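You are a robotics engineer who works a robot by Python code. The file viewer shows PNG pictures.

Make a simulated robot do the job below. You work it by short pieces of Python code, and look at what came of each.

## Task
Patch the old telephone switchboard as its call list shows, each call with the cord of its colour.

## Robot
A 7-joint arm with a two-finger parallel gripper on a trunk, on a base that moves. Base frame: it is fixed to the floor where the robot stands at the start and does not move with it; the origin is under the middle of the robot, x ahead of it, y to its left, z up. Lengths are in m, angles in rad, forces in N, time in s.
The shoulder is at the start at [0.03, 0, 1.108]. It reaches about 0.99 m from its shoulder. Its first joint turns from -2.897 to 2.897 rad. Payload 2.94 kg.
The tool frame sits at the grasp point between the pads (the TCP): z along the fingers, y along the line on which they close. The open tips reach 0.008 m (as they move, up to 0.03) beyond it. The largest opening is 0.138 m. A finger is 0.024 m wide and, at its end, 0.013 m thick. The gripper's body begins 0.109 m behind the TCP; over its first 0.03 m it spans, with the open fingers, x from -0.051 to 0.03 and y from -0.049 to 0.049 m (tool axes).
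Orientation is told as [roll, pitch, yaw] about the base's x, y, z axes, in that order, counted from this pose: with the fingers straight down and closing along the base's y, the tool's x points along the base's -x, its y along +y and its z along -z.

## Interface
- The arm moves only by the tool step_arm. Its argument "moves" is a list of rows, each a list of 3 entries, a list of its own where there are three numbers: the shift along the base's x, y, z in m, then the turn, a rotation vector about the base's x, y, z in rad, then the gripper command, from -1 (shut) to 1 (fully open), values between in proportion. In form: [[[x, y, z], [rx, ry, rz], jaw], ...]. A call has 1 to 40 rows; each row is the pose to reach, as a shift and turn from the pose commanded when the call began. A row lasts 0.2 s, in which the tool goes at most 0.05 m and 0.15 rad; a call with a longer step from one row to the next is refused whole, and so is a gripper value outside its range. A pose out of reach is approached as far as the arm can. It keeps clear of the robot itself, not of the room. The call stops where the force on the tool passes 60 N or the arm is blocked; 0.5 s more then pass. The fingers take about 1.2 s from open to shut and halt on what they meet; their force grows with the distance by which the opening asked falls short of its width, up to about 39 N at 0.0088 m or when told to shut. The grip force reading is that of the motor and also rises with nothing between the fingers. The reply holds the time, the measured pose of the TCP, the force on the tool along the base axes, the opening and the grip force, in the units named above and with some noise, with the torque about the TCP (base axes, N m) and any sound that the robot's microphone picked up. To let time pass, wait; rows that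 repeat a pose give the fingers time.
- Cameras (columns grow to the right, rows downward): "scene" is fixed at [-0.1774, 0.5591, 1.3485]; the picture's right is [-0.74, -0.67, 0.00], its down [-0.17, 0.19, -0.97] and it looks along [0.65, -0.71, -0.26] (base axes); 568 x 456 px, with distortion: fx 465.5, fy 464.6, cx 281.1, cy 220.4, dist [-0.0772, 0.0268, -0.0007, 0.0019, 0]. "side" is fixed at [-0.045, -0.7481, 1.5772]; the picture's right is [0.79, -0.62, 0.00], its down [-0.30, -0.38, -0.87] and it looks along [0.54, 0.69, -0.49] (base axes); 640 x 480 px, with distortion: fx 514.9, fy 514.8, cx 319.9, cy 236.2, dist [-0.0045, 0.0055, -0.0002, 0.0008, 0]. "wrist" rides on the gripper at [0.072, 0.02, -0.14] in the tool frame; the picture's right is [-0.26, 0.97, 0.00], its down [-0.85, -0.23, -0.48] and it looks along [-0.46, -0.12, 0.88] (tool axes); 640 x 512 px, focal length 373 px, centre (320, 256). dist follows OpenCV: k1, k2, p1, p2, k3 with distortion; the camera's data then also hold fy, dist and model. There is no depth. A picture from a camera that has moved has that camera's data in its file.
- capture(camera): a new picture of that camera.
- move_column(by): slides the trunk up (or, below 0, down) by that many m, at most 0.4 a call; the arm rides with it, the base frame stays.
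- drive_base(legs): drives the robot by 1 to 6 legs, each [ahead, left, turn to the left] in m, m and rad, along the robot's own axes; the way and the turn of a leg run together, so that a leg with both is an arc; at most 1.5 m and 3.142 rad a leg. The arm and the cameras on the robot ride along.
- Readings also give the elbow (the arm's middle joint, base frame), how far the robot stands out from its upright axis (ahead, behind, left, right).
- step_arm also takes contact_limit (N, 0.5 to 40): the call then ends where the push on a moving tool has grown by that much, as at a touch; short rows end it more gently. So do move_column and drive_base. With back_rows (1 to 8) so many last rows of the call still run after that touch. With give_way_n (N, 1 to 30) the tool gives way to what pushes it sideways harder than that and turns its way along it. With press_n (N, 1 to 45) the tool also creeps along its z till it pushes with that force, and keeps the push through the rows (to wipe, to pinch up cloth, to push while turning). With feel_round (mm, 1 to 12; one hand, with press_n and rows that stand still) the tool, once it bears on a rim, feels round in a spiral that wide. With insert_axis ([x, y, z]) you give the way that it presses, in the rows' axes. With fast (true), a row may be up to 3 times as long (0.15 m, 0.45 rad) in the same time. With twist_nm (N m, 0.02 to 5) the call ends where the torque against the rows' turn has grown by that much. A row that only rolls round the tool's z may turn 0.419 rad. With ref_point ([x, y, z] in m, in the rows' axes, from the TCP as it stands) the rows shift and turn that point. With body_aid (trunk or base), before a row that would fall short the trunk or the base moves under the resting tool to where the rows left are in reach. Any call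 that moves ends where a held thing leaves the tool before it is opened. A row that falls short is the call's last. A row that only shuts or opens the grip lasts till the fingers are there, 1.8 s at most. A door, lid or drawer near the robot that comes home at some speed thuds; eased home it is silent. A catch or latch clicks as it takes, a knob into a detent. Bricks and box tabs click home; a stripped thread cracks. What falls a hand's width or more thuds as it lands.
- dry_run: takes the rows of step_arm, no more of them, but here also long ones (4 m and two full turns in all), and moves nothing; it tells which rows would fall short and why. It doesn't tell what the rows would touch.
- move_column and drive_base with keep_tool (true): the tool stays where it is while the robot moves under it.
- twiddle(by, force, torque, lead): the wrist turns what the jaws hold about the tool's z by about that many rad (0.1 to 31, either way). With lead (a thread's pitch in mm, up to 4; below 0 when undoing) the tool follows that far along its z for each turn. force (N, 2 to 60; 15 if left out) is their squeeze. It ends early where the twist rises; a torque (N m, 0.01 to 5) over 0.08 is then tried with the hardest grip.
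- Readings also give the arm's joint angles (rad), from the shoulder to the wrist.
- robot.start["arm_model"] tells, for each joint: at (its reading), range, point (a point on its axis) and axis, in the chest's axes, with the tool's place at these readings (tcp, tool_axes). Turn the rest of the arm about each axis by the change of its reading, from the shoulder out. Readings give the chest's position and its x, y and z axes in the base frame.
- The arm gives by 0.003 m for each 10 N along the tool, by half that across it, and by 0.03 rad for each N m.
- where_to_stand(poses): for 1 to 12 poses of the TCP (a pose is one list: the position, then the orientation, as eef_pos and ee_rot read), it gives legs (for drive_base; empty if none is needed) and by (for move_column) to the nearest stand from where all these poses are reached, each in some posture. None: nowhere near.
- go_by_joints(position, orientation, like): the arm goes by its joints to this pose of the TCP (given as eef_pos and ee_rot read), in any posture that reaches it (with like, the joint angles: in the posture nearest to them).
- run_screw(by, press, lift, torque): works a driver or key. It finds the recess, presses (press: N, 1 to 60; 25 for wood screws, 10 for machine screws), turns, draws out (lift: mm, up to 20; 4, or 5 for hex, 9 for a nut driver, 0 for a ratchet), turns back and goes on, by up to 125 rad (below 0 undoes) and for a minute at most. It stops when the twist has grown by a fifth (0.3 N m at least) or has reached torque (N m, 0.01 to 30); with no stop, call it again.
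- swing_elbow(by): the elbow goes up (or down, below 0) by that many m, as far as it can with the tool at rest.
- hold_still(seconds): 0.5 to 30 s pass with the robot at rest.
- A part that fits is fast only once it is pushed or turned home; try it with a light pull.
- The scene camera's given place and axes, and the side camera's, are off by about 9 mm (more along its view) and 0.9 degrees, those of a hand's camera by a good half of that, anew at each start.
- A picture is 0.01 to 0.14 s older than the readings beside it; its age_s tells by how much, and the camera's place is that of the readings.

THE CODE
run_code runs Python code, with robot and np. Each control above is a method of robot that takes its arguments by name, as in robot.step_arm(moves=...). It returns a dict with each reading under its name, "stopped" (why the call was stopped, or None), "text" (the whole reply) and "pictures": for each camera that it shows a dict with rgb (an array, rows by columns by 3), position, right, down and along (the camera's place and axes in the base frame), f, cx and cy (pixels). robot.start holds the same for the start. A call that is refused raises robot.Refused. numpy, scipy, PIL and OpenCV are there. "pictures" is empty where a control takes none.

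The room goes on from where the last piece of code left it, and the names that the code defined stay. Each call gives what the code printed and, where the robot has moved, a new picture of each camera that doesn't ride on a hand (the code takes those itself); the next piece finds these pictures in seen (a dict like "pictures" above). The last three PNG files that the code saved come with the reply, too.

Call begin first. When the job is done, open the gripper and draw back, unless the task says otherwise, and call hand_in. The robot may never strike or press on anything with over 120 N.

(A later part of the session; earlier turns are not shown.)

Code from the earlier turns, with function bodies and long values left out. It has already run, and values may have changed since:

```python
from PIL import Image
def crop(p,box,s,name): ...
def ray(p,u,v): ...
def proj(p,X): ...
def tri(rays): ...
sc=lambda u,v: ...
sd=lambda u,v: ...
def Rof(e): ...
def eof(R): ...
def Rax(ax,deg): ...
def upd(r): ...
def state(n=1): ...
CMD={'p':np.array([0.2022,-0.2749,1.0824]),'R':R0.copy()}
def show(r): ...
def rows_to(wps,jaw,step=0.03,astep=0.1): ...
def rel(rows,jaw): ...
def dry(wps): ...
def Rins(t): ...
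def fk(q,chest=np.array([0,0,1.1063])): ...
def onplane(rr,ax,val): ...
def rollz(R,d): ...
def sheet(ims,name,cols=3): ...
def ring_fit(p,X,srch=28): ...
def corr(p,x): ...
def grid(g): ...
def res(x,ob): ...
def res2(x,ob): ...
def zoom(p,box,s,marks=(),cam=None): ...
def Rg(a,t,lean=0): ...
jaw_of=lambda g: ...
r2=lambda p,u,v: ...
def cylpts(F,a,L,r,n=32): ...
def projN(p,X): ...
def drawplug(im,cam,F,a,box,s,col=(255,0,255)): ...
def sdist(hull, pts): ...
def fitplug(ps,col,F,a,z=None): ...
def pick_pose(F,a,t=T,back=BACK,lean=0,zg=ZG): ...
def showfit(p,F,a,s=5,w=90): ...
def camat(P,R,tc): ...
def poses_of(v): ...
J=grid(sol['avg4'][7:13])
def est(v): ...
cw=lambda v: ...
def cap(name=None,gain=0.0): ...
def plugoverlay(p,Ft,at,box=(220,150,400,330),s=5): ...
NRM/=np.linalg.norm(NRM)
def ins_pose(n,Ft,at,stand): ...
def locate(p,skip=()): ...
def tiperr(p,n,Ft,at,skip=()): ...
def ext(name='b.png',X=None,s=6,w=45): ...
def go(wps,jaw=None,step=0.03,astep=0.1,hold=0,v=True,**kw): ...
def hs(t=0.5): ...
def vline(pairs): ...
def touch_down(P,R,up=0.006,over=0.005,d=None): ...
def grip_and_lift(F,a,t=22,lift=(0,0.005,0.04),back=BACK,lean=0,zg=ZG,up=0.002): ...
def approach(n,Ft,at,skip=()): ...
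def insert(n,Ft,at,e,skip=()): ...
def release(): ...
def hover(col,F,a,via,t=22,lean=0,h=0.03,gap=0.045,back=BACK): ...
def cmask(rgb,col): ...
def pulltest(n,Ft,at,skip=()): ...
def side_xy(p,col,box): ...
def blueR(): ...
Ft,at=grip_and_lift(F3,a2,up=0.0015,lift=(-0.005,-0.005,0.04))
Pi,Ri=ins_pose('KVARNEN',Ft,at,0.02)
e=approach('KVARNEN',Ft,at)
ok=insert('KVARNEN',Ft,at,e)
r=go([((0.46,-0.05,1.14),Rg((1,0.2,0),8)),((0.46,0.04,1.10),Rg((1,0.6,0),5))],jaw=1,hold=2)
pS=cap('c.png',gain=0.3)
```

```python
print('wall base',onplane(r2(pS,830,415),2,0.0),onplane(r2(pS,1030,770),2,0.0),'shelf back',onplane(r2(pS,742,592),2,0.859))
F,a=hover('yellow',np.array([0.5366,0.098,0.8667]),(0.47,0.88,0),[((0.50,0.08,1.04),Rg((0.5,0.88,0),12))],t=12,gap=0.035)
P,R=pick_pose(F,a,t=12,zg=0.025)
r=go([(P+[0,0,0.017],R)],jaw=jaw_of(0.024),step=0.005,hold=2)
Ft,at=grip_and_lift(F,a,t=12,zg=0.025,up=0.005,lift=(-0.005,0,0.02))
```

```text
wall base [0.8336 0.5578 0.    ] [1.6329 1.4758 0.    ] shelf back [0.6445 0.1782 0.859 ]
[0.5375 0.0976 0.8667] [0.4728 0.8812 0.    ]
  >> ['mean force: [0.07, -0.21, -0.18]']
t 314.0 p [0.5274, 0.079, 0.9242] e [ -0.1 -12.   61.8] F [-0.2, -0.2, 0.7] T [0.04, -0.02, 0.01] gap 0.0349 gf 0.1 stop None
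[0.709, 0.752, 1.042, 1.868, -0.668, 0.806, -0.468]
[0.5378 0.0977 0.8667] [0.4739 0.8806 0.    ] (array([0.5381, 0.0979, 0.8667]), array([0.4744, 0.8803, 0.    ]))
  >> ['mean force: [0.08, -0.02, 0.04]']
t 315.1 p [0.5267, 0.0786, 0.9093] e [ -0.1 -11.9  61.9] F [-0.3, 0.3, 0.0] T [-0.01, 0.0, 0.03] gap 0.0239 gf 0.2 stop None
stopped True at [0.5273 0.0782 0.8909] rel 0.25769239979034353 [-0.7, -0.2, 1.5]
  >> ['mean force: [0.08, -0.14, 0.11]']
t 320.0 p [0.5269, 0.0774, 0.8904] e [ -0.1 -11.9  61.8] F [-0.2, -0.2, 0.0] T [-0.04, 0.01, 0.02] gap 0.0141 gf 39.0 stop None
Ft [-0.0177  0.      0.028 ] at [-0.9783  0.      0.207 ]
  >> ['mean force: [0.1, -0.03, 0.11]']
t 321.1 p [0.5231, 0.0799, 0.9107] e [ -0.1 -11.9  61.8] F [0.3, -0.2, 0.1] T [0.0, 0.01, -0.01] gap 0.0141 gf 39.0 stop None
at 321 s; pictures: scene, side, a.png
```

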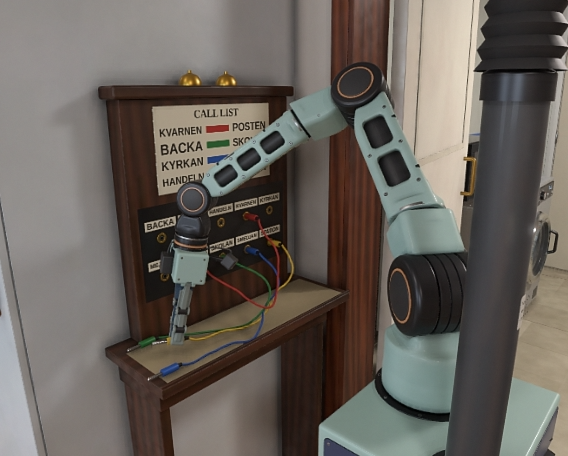

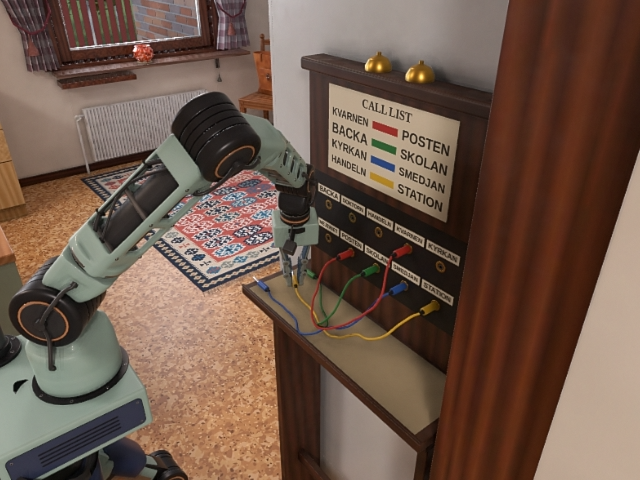

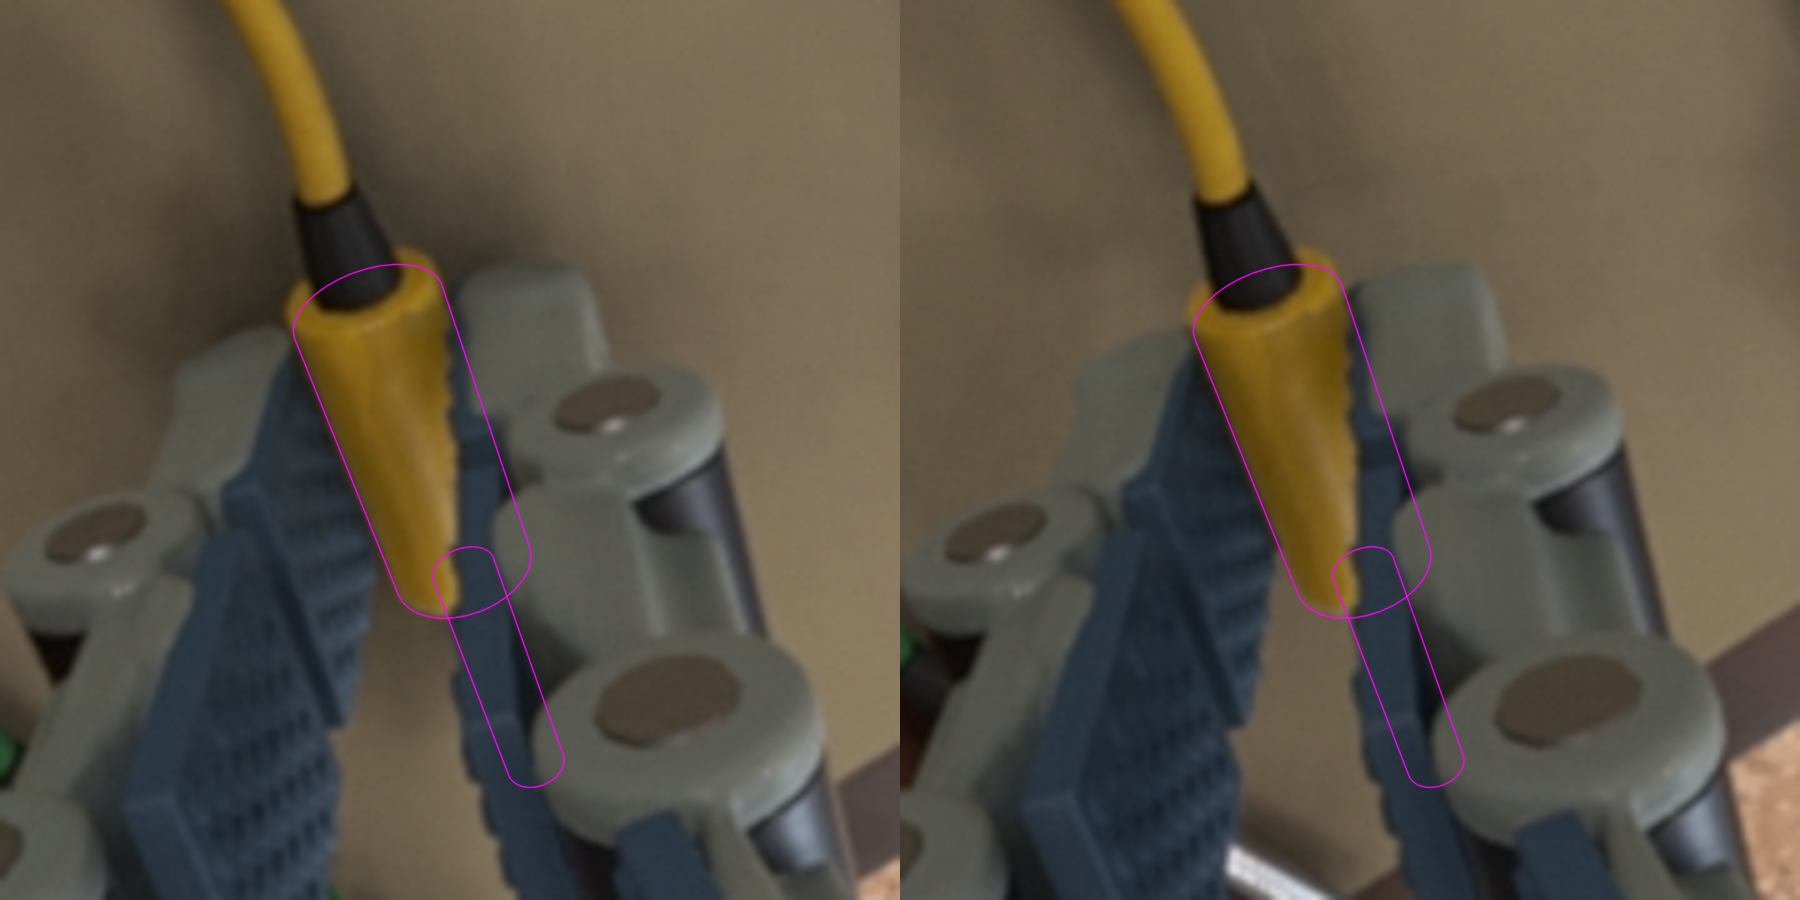

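```python
a2=np.array([0.2,1.,0]);a2/=np.linalg.norm(a2); F2=np.array([0.505,0.104,0.8667]); R2=Rg(a2,12); P2=F2-R2@Ft
r=go([(P2+[0,0,0.018],R2)],step=0.006,astep=0.04,hold=1)
r=touch_down(P2,R2,up=0.005,over=0.002)
r=go([(CMD['p']+[0,0,0.0003],CMD['R'])],jaw=jaw_of(0.022),hold=4)
r=go([(CMD['p']+[0,0,0.04],CMD['R'])],step=0.006,hold=2)
p=cap('a.png',gain=0.3)
r=go([((0.48,0.16,1.02),Rg((1,0.6,0),12)),((0.50,0.22,1.0),Rg((1,0,0),15))],jaw=jaw_of(0.06),hold=2)
pW1=cap('b.png',gain=0.3)
r=go([((0.51,0.22,0.99),Rg((1,-1,0),15))],hold=2); print(r['elbow'],r['joint angles'])
pW2=cap('c.png',gain=0.3)
```

```text
t 323.0 p [0.4999, 0.0825, 0.9084] e [  0.1 -12.1  78.5] F [-0.3, 0.0, -0.2] T [0.01, -0.02, 0.0] gap 0.0141 gf 39.0 stop None
stopped True at [0.5005 0.0813 0.8909] rel -0.4559028054991199 [0.1, -1.2, 0.5]
  >> ['mean force: [-0.16, 0.05, -0.01]']
t 328.0 p [0.499, 0.0826, 0.8907] e [  0.1 -12.1  78.5] F [0.3, -0.3, 0.4] T [-0.02, -0.02, -0.04] gap 0.0215 gf 0.1 stop None
  >> ['mean force: [-0.29, 0.43, -0.06]']
t 330.0 p [0.5004, 0.0816, 0.9312] e [  0.1 -12.1  78.4] F [0.1, -0.6, -0.1] T [-0.02, -0.02, 0.01] gap 0.0215 gf 0.1 stop None
  >> ['mean force: [0.64, -0.21, -0.51]']
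t 333.6 p [0.501, 0.222, 1.0002] e [ -0.2 -15.1   0.1] F [-0.2, 0.3, -0.1] T [-0.01, -0.04, -0.01] gap 0.0597 gf 0.1 stop None
  >> ['mean force: [0.37, 0.18, 0.15]']
t 335.7 p [0.5096, 0.2202, 0.9901] e [ -0.1 -15.1 -45.1] F [0.2, 0.4, -0.3] T [-0.01, 0.03, 0.01] gap 0.0597 gf 0.1 stop None
[0.2324, 0.052, 1.4045] [-0.169, 0.524, 0.527, 1.669, -0.6, 1.056, 1.735]
at 336 s; pictures: scene, side, a.png, b.png, c.png
```

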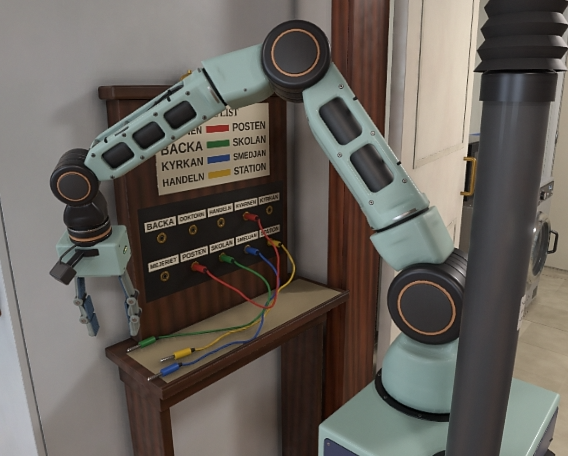

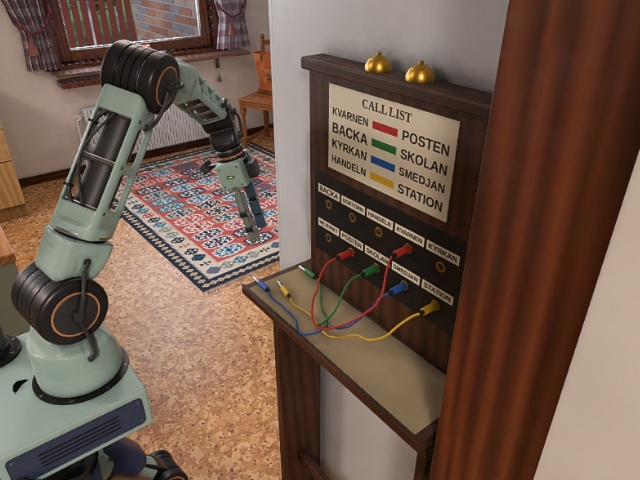

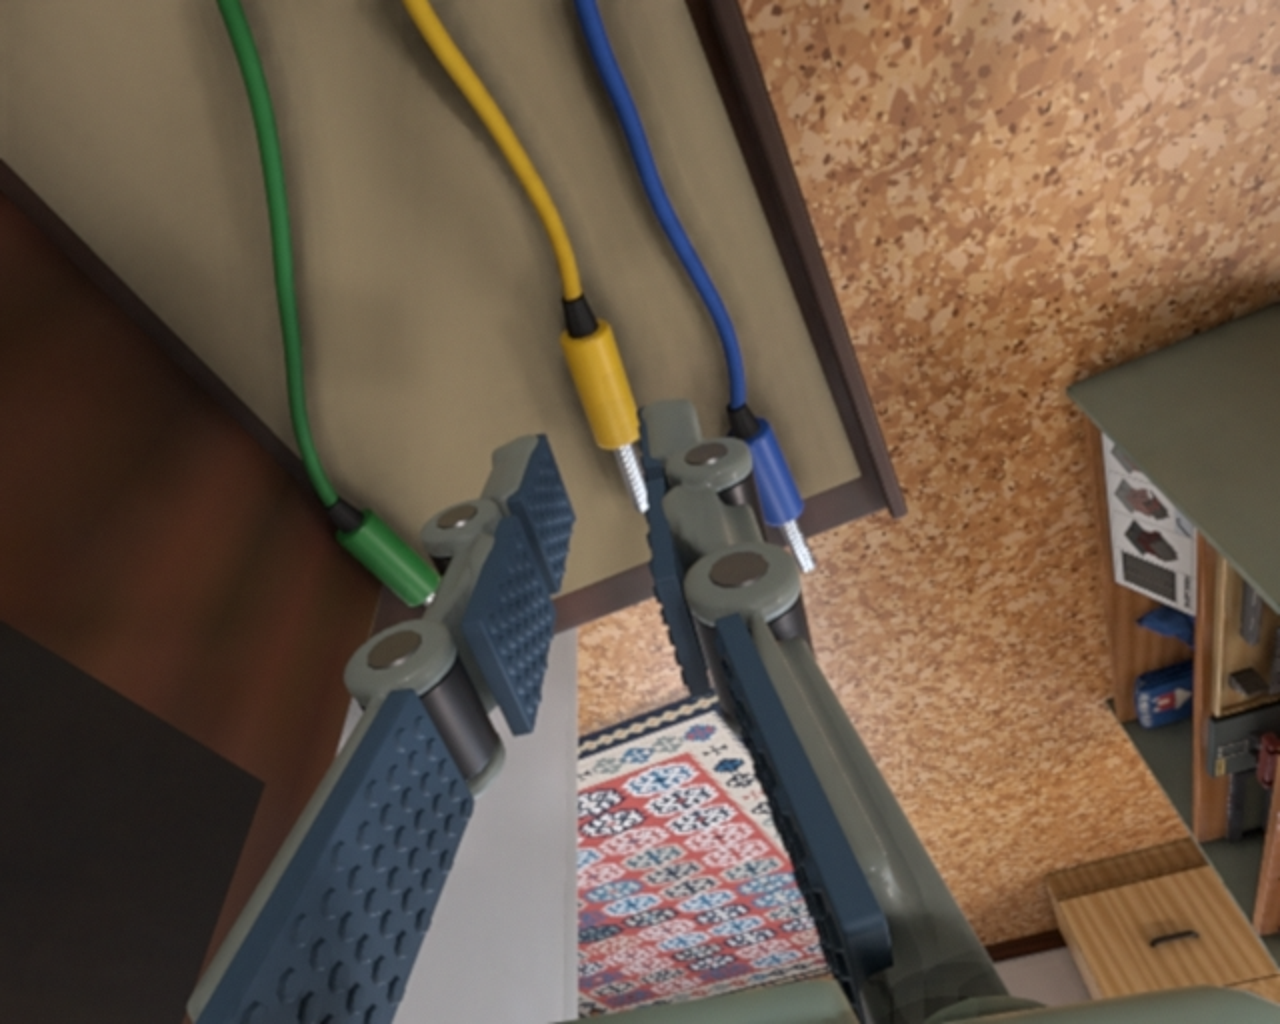

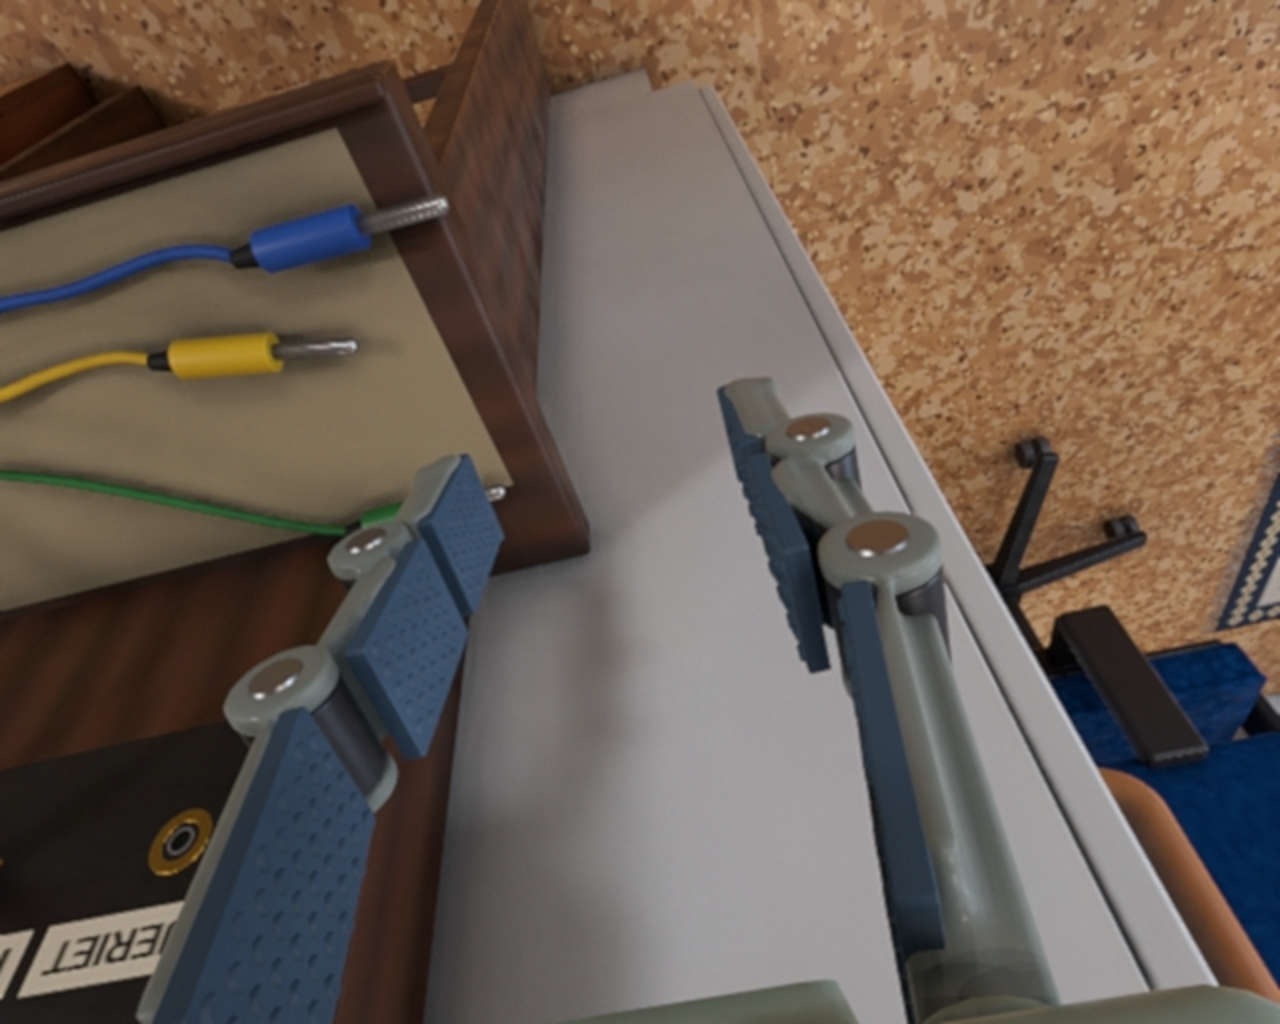

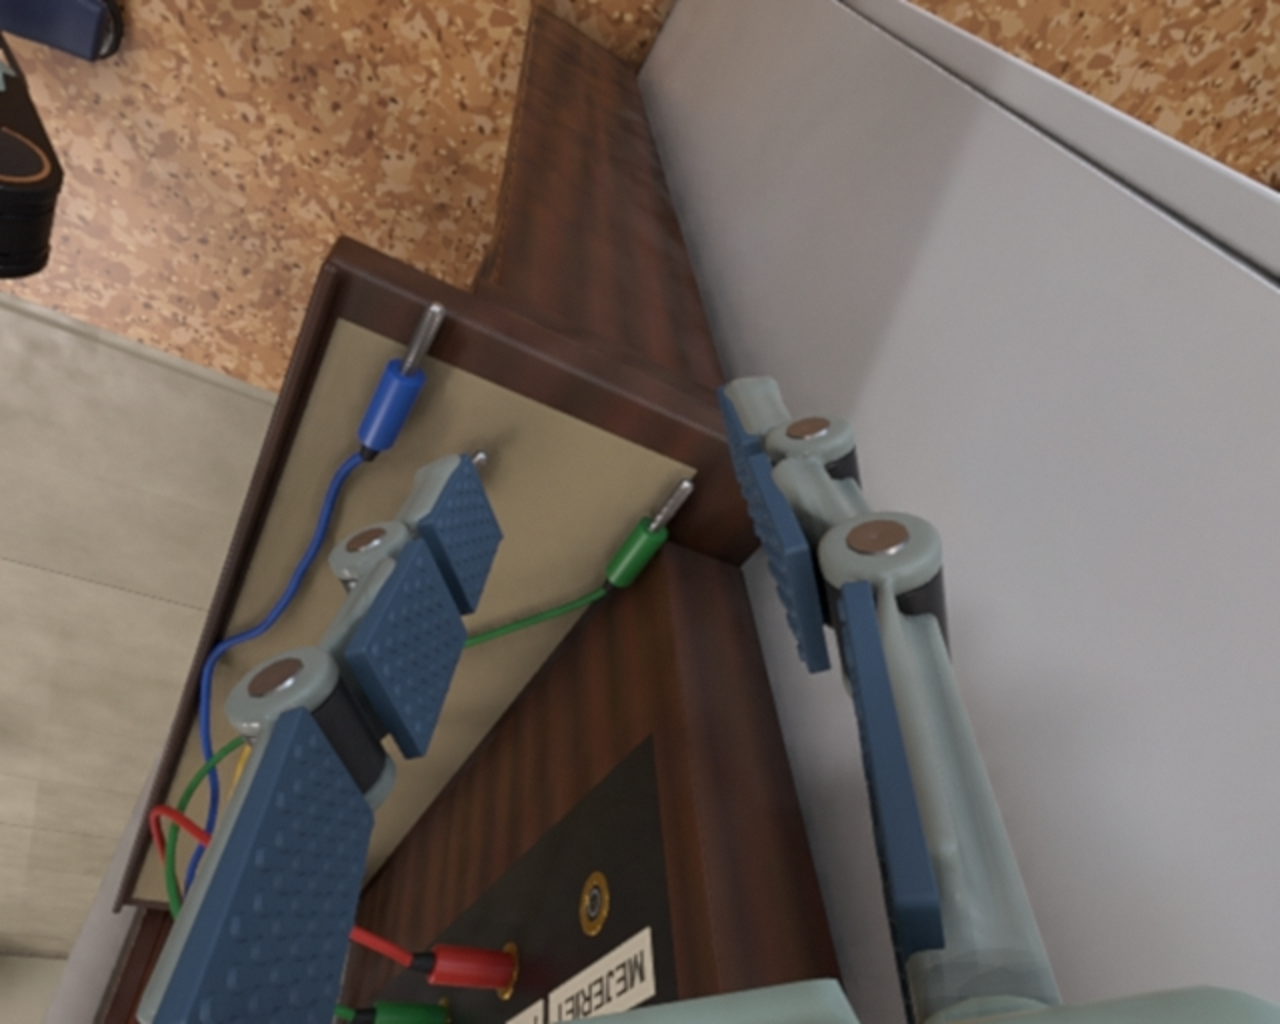

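```python
print('wall',onplane(r2(pW1,550,95),2,0),onplane(r2(pW1,645,70),2,0),onplane(r2(pW1,712,88),2,0),onplane(r2(pW2,640,75),2,0),onplane(r2(pW2,672,5),2,0))
print('trim',vline([(pW1,700,92),(pW1,1150,980),(pW2,845,3),(pW2,1275,288)]))
print('panel corners',onplane(r2(pW2,668,543),2,0.859),onplane(r2(pW2,741,566),2,0.859))
Fg,ag=fitplug([pW2],'green',np.array([0.591,0.1266,0.8667]),np.array([0,1.,0]));print(Fg,ag)
Gp=Fg+ag*0.018
Rp=Rg(-ag,18,6); Pp=Gp-Rp[:,2]*0.027; print(Pp)
dry([(Pp+[-0.03,0.03,0.05],Rp),(Pp,Rp),(Pp+[-0.045,0.02,0.02],Rp)])
r=go([(Pp+[-0.03,0.03,0.05],Rp)],jaw=jaw_of(0.03),astep=0.07,step=0.015,hold=2); print(r['elbow'],r['joint angles'],fk(r['joint angles'],np.array(r['chest position']))[2])
p1=cap('a.png',gain=0.3)
```

```text
wall [0.6459 0.1478 0.    ] [ 0.6512  0.2772 -0.    ] [0.6957 0.359  0.    ] [0.6515 0.1458 0.    ] [0.6475 0.2316 0.    ]
trim [0.6438 0.3249]
panel corners [0.6066 0.1159 0.859 ] [0.6468 0.118  0.859 ]
[0.5914 0.1258 0.8667] [-0.0107  0.9999  0.    ]
[0.5884 0.1521 0.8922]
every row is in reach
  >> ['mean force: [0.32, -0.22, 0.01]']
t 338.6 p [0.5572, 0.1827, 0.9432] e [  6.3 -18.2 -91.3] F [0.9, 0.5, 0.0] T [0.01, -0.04, 0.01] gap 0.0293 gf 0.2 stop None
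[0.2749, 0.0853, 1.3609] [-0.29, 0.709, 0.307, 1.463, -0.583, 1.143, 2.395] [[0.0305 0.0004 0.9669]
 [0.0305 0.0004 1.1069]
 [0.0979 0.0205 1.1889]
 [0.2759 0.0844 1.3588]
 [0.3699 0.1464 1.327 ]
 [0.5295 0.2686 1.1996]
 [0.5367 0.2468 1.1334]]
at 339 s; pictures: scene, side, a.png
```

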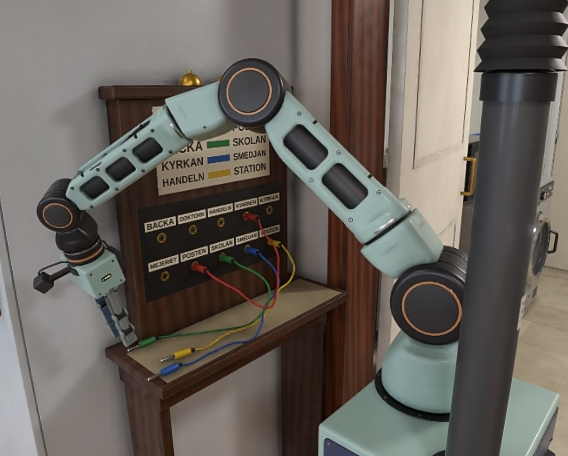

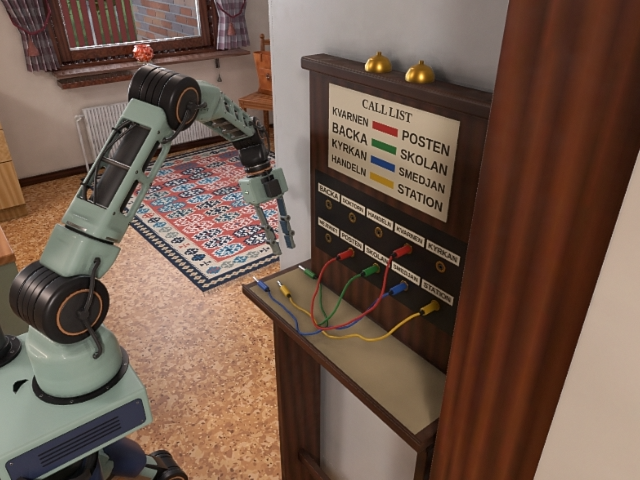

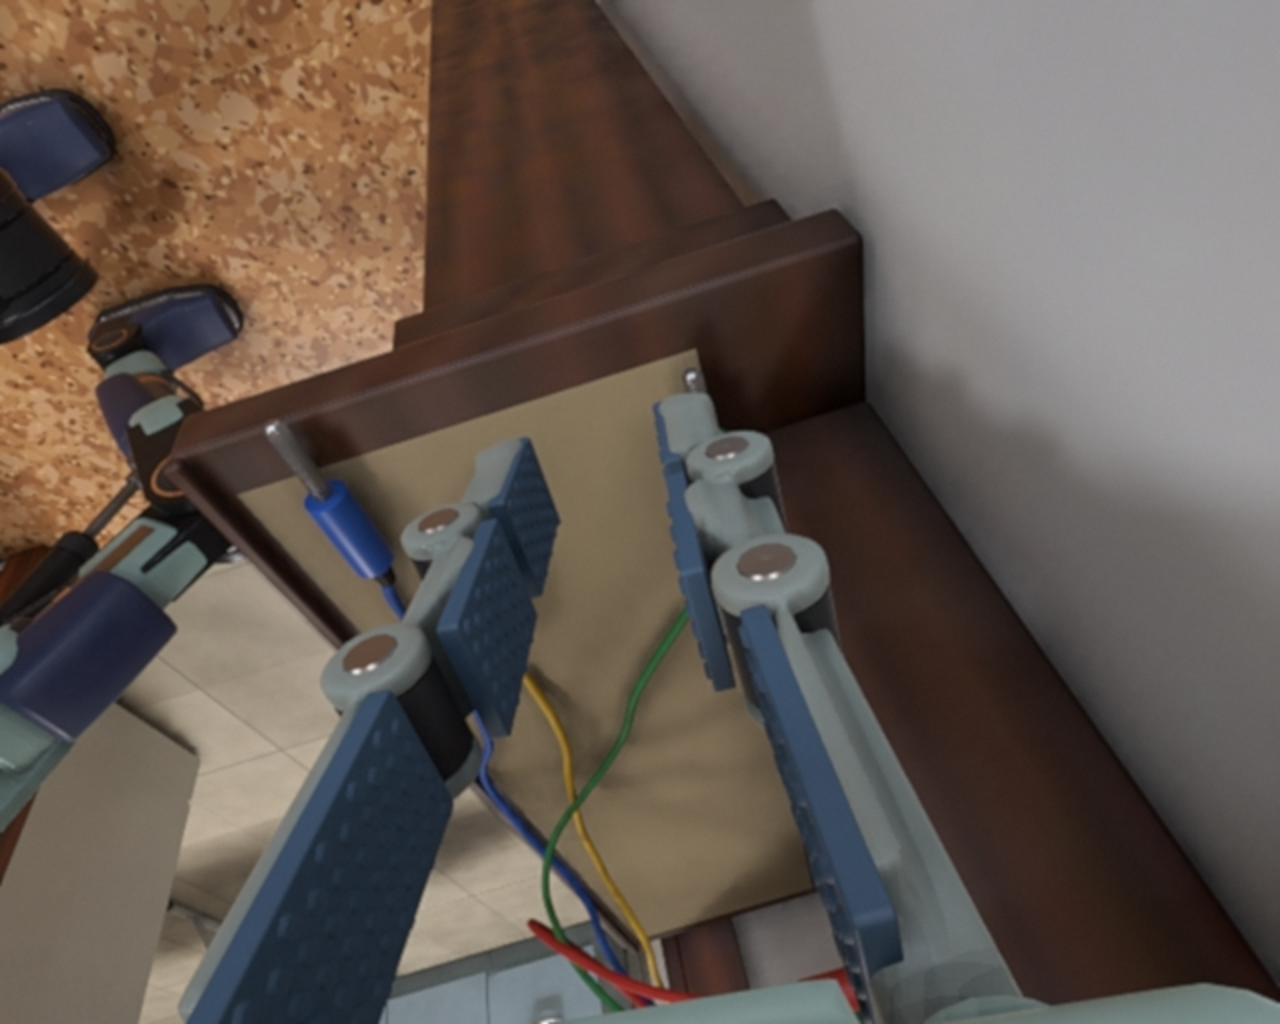

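```python
r=go([(Pp+[-0.002,0.005,0.018],Rp)],jaw=jaw_of(0.02),step=0.004,contact_limit=3,hold=1)
p2=cap(gain=0.3)
F,a=fitplug([p2],'green',Fg,ag);print(F,a)
Image.fromarray(showfit(p2,Fg,ag)).save('a.png'); ext(s=5,w=80)
```

```text
t 341.6 p [0.5875, 0.1565, 0.9105] e [  6.3 -18.3 -91.2] F [0.3, 0.6, -1.0] T [0.0, 0.02, -0.02] gap 0.0195 gf 0.0 stop None
[0.59   0.1248 0.8667] [0.0251 0.9997 0.    ]
at 342 s; pictures: scene, side, a.png, b.png
```

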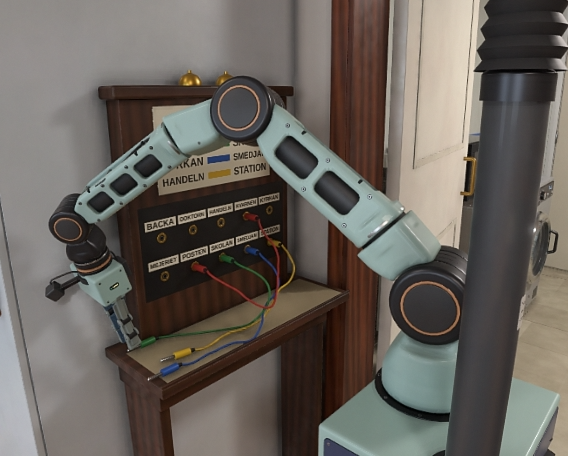

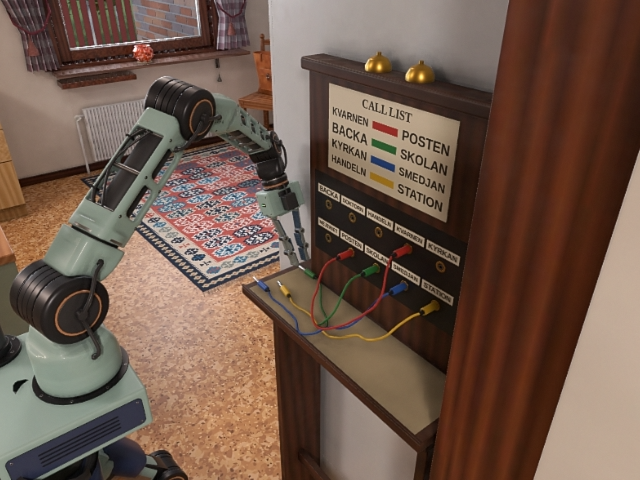

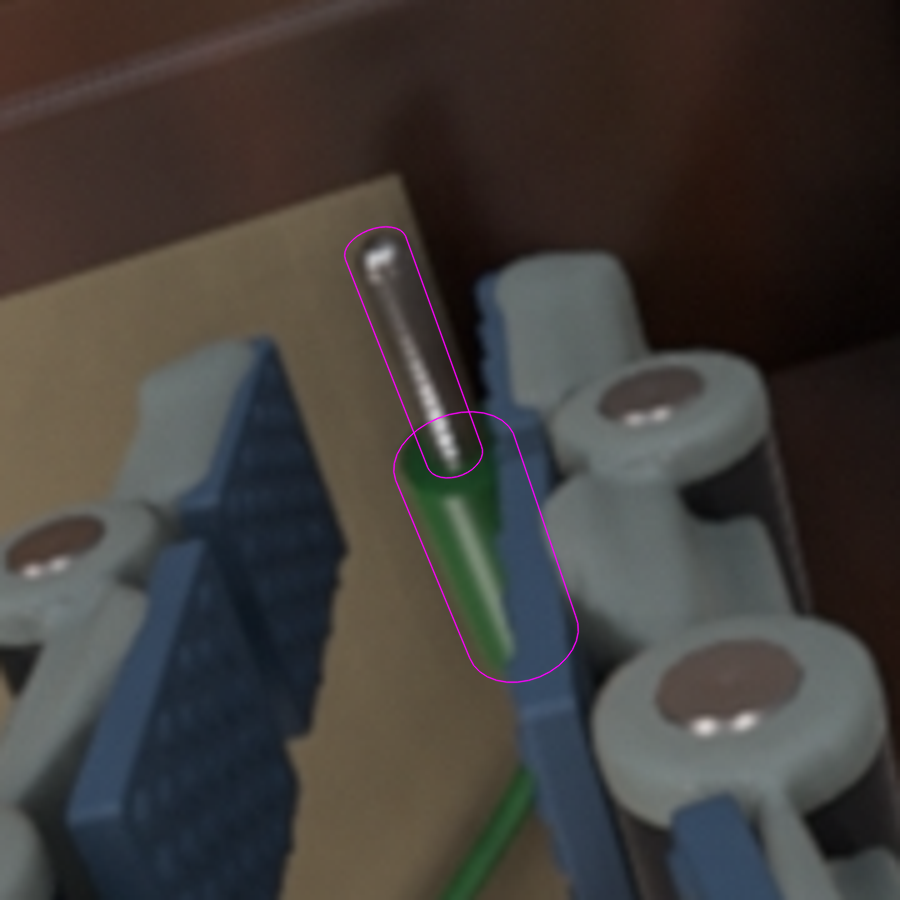

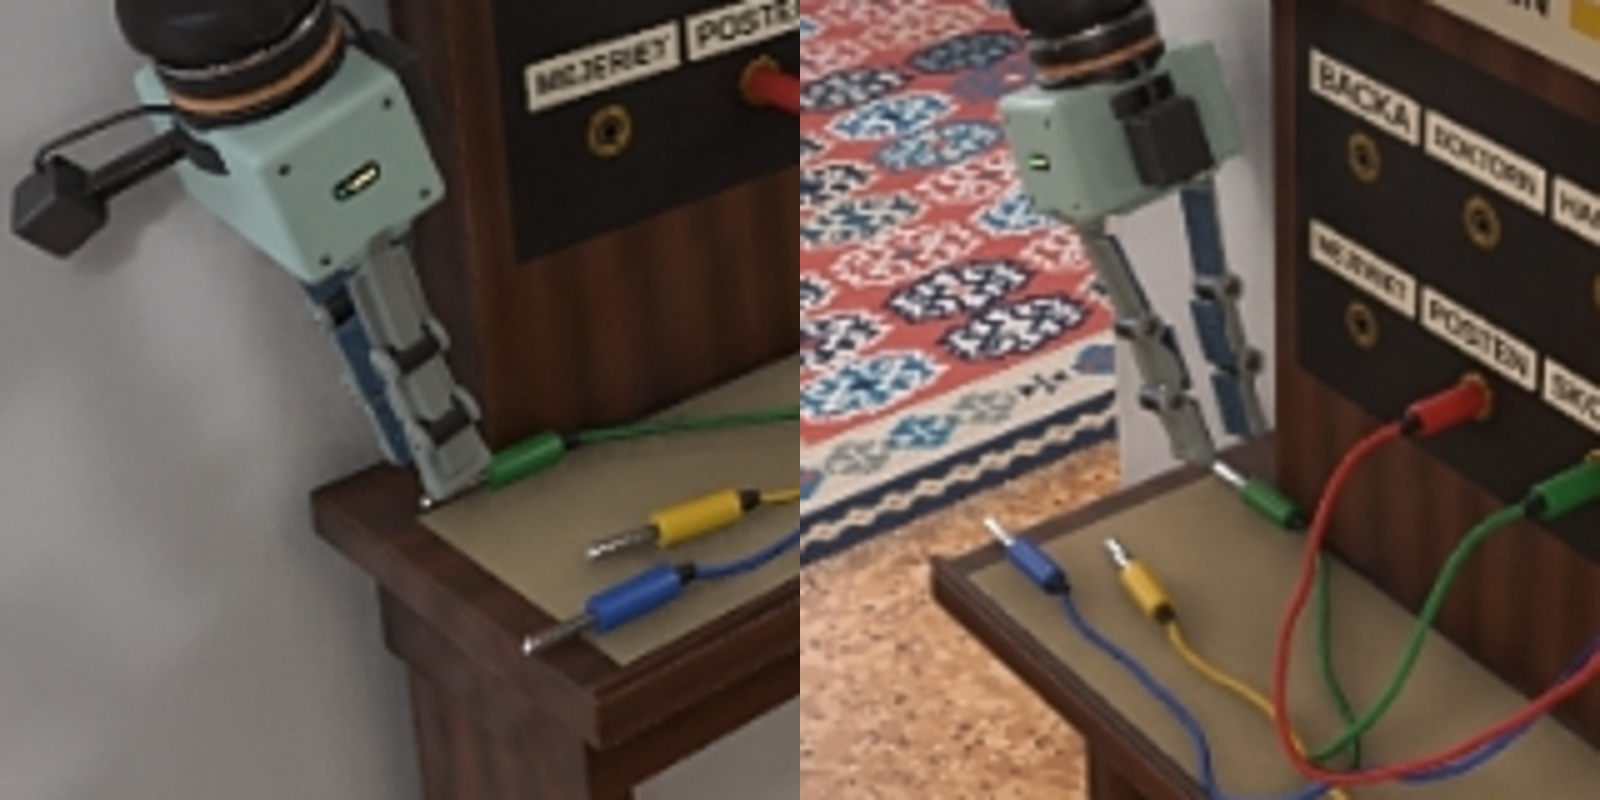

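```python
r=go([(Pp+[0,0.001,0.012],Rp)],jaw=jaw_of(0.015),step=0.003,hold=2)
r=touch_down(Pp+[0,0,0],Rp,up=0.005,over=0.004)
r=go([(CMD['p']+[0,0,0.0002],CMD['R'])],jaw=jaw_of(0.001),hold=4)
p1=cap(gain=0.3); Pg,Rgr=est(p1); Ft_g=Rgr.T@(Fg-Pg); at_g=Rgr.T@ag; Ft_g[1]=0; at_g[1]=0; print(Ft_g,at_g)
r=go([(CMD['p']+[-0.012,0.002,0.012],CMD['R'])],step=0.004,hold=2)
p2=cap(gain=0.3)
sheet([plugoverlay(p1,Ft_g,at_g,box=(220,170,400,350)),plugoverlay(p2,Ft_g,at_g,box=(220,170,400,350))],'a.png',2); ext(s=5,w=80)
```

```text
>> ['mean force: [-0.23, 0.29, 0.11]']
t 342.7 p [0.5872, 0.1523, 0.9051] e [  6.7 -17.8 -91.4] F [-0.3, 0.7, -0.8] T [0.0, -0.01, -0.02] gap 0.015 gf 0.0 stop None
stopped True at [0.5884 0.1521 0.8923] rel -0.041478822009000105 [-0.2, -0.1, 0.2]
  >> ['mean force: [0.42, 0.09, 0.02]']
t 347.6 p [0.5872, 0.1519, 0.8928] e [  6.7 -17.8 -91.4] F [0.1, 0.6, -0.3] T [0.03, 0.05, 0.02] gap 0.0064 gf 38.4 stop None
[-0.0171  0.      0.0323] [ 0.9516  0.     -0.3074]
  >> ['mean force: [0.17, -0.11, 0.05]']
t 349.5 p [0.5747, 0.1549, 0.9032] e [  6.7 -17.8 -91.4] F [-0.7, 0.4, -0.7] T [0.03, 0.02, 0.01] gap 0.0064 gf 38.0 stop None
at 349 s; pictures: scene, side, a.png, b.png
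```

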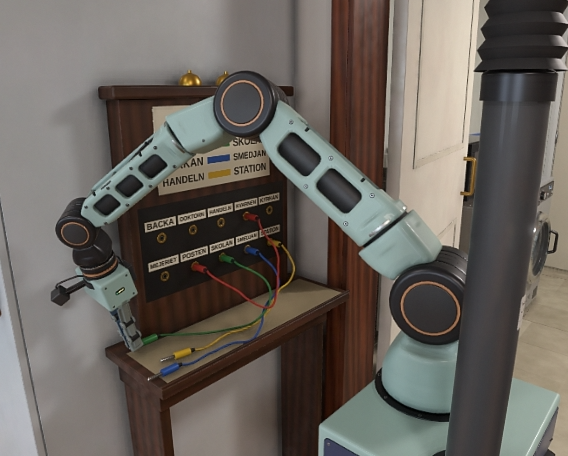

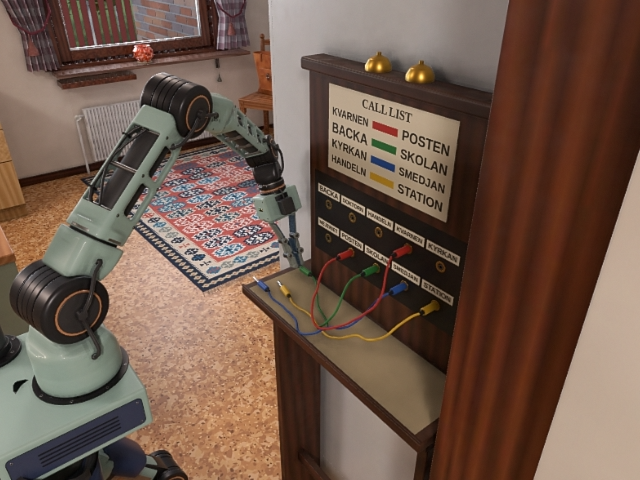

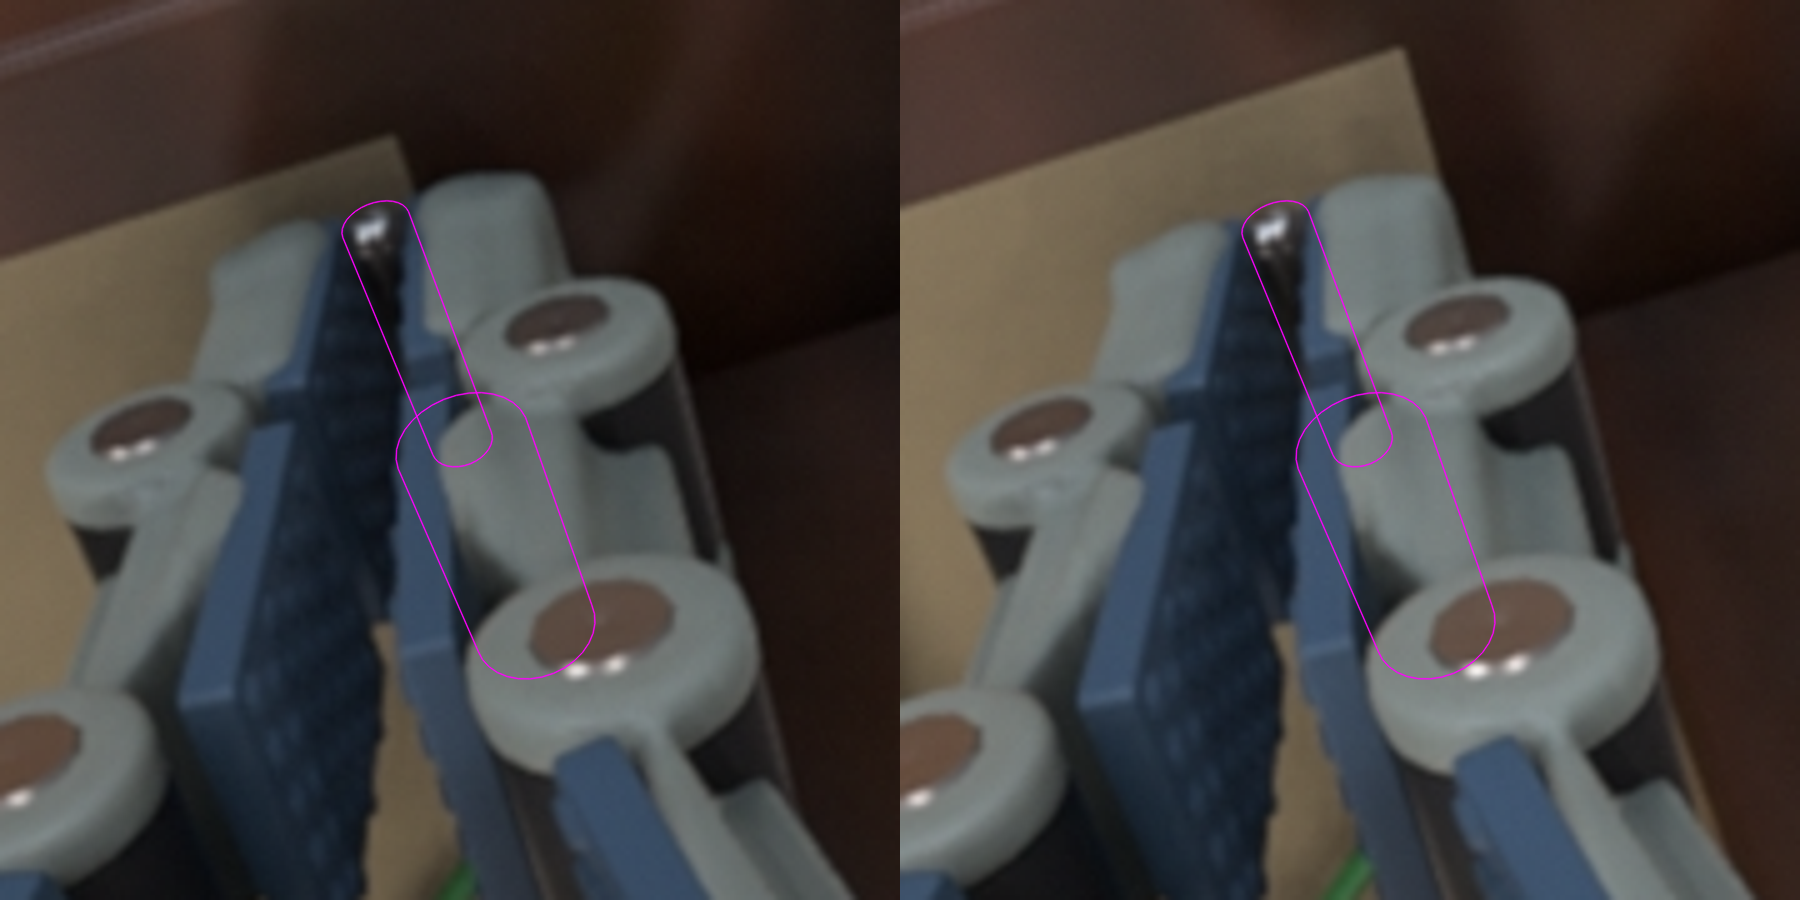

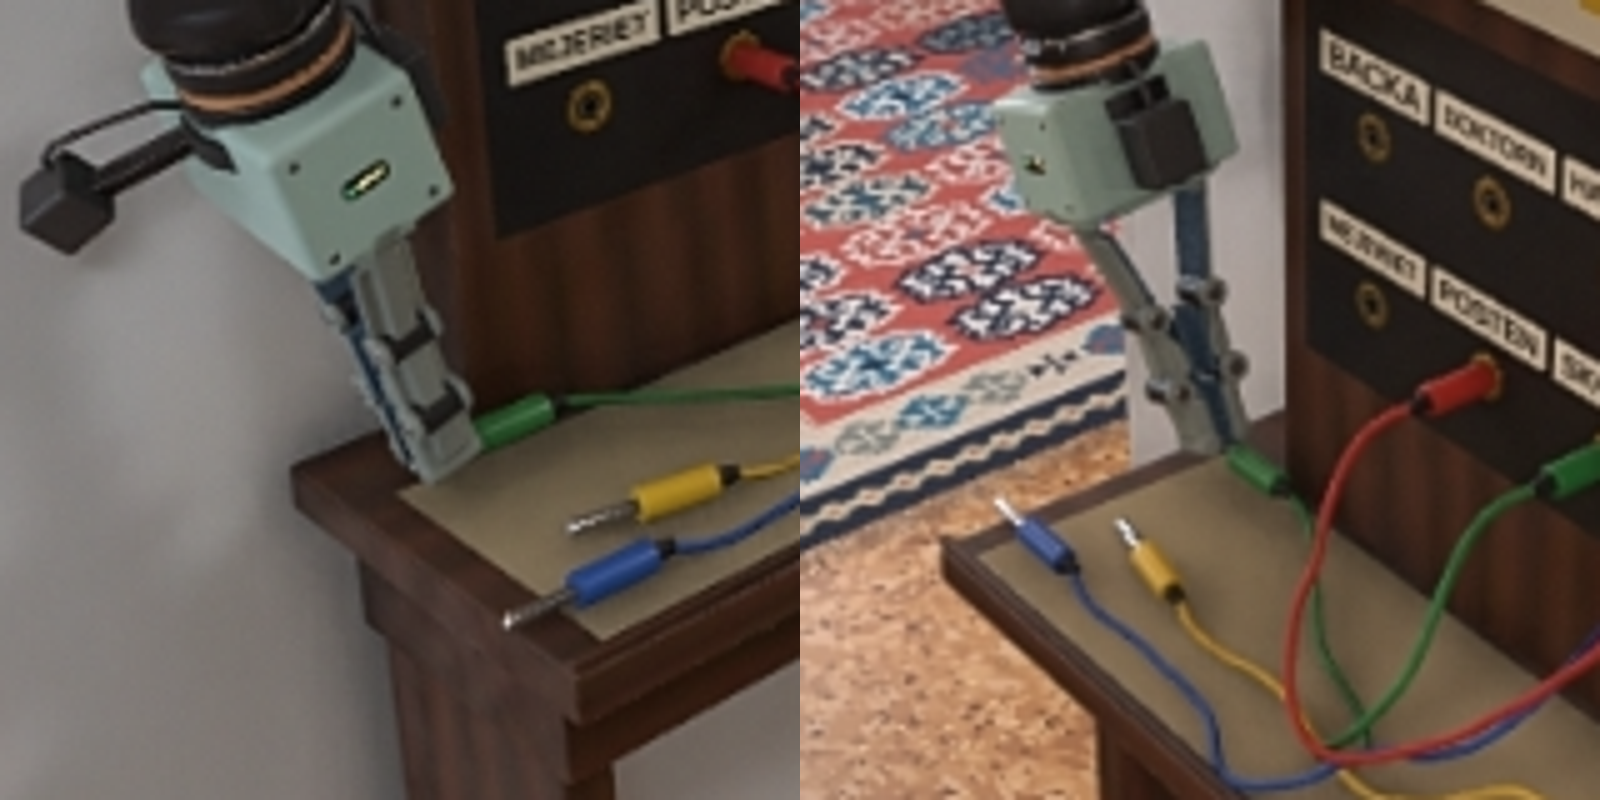

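```python
a2=np.array([0.18,1.,0]);a2/=np.linalg.norm(a2); F2=np.array([0.545,0.148,0.8667]); R2=Rg(-a2,18,3); P2=F2-R2@Ft_g
r=go([(P2+[0,0,0.05],R2),(P2+[-0.025,0,0.04],R2),(P2+[-0.015,0,0.018],R2),(P2+[0,0,0.012],R2)],step=0.006,astep=0.04,hold=1); print(r['joint angles'])
r=touch_down(P2,R2,up=0.005,over=0.002)
r=go([(CMD['p']+[0,0,0.0003],CMD['R'])],jaw=jaw_of(0.012),hold=4)
p1=cap()
r=go([(CMD['p'],CMD['R'])],jaw=jaw_of(0.025),hold=5)
p2=cap(gain=0.3)
F,a=fitplug([p2],'green',F2,a2);print(F,a)
sheet([showfit(p1,F2,a2),showfit(p2,F2,a2)],'a.png',2); ext(s=5,w=80)
```

```text
t 354.4 p [0.5488, 0.1744, 0.904] e [   3.2  -17.6 -101.2] F [0.6, 0.6, -0.8] T [0.02, 0.05, -0.02] gap 0.0064 gf 38.1 stop None
[-0.305, 0.791, 0.239, 1.421, -0.485, 1.155, 2.492]
stopped False at [0.5483 0.174  0.8901] rel 2.0000000000000018 [0.1, -0.9, 1.6]
  >> ['mean force: [0.79, 0.12, 2.65]']
t 358.5 p [0.5482, 0.1745, 0.8915] e [   3.2  -17.9 -101.2] F [0.6, 0.3, 2.0] T [0.02, -0.01, -0.01] gap 0.0115 gf 0.0 stop None
  >> ['mean force: [0.6, 0.25, 3.1]']
t 360.1 p [0.5482, 0.1746, 0.8918] e [   3.2  -17.9 -101.2] F [0.1, 0.6, 3.6] T [0.01, 0.01, -0.03] gap 0.0247 gf 0.0 stop None
[0.5454 0.1505 0.8667] [0.2184 0.9759 0.    ]
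at 360 s; pictures: scene, side, a.png, b.png
```

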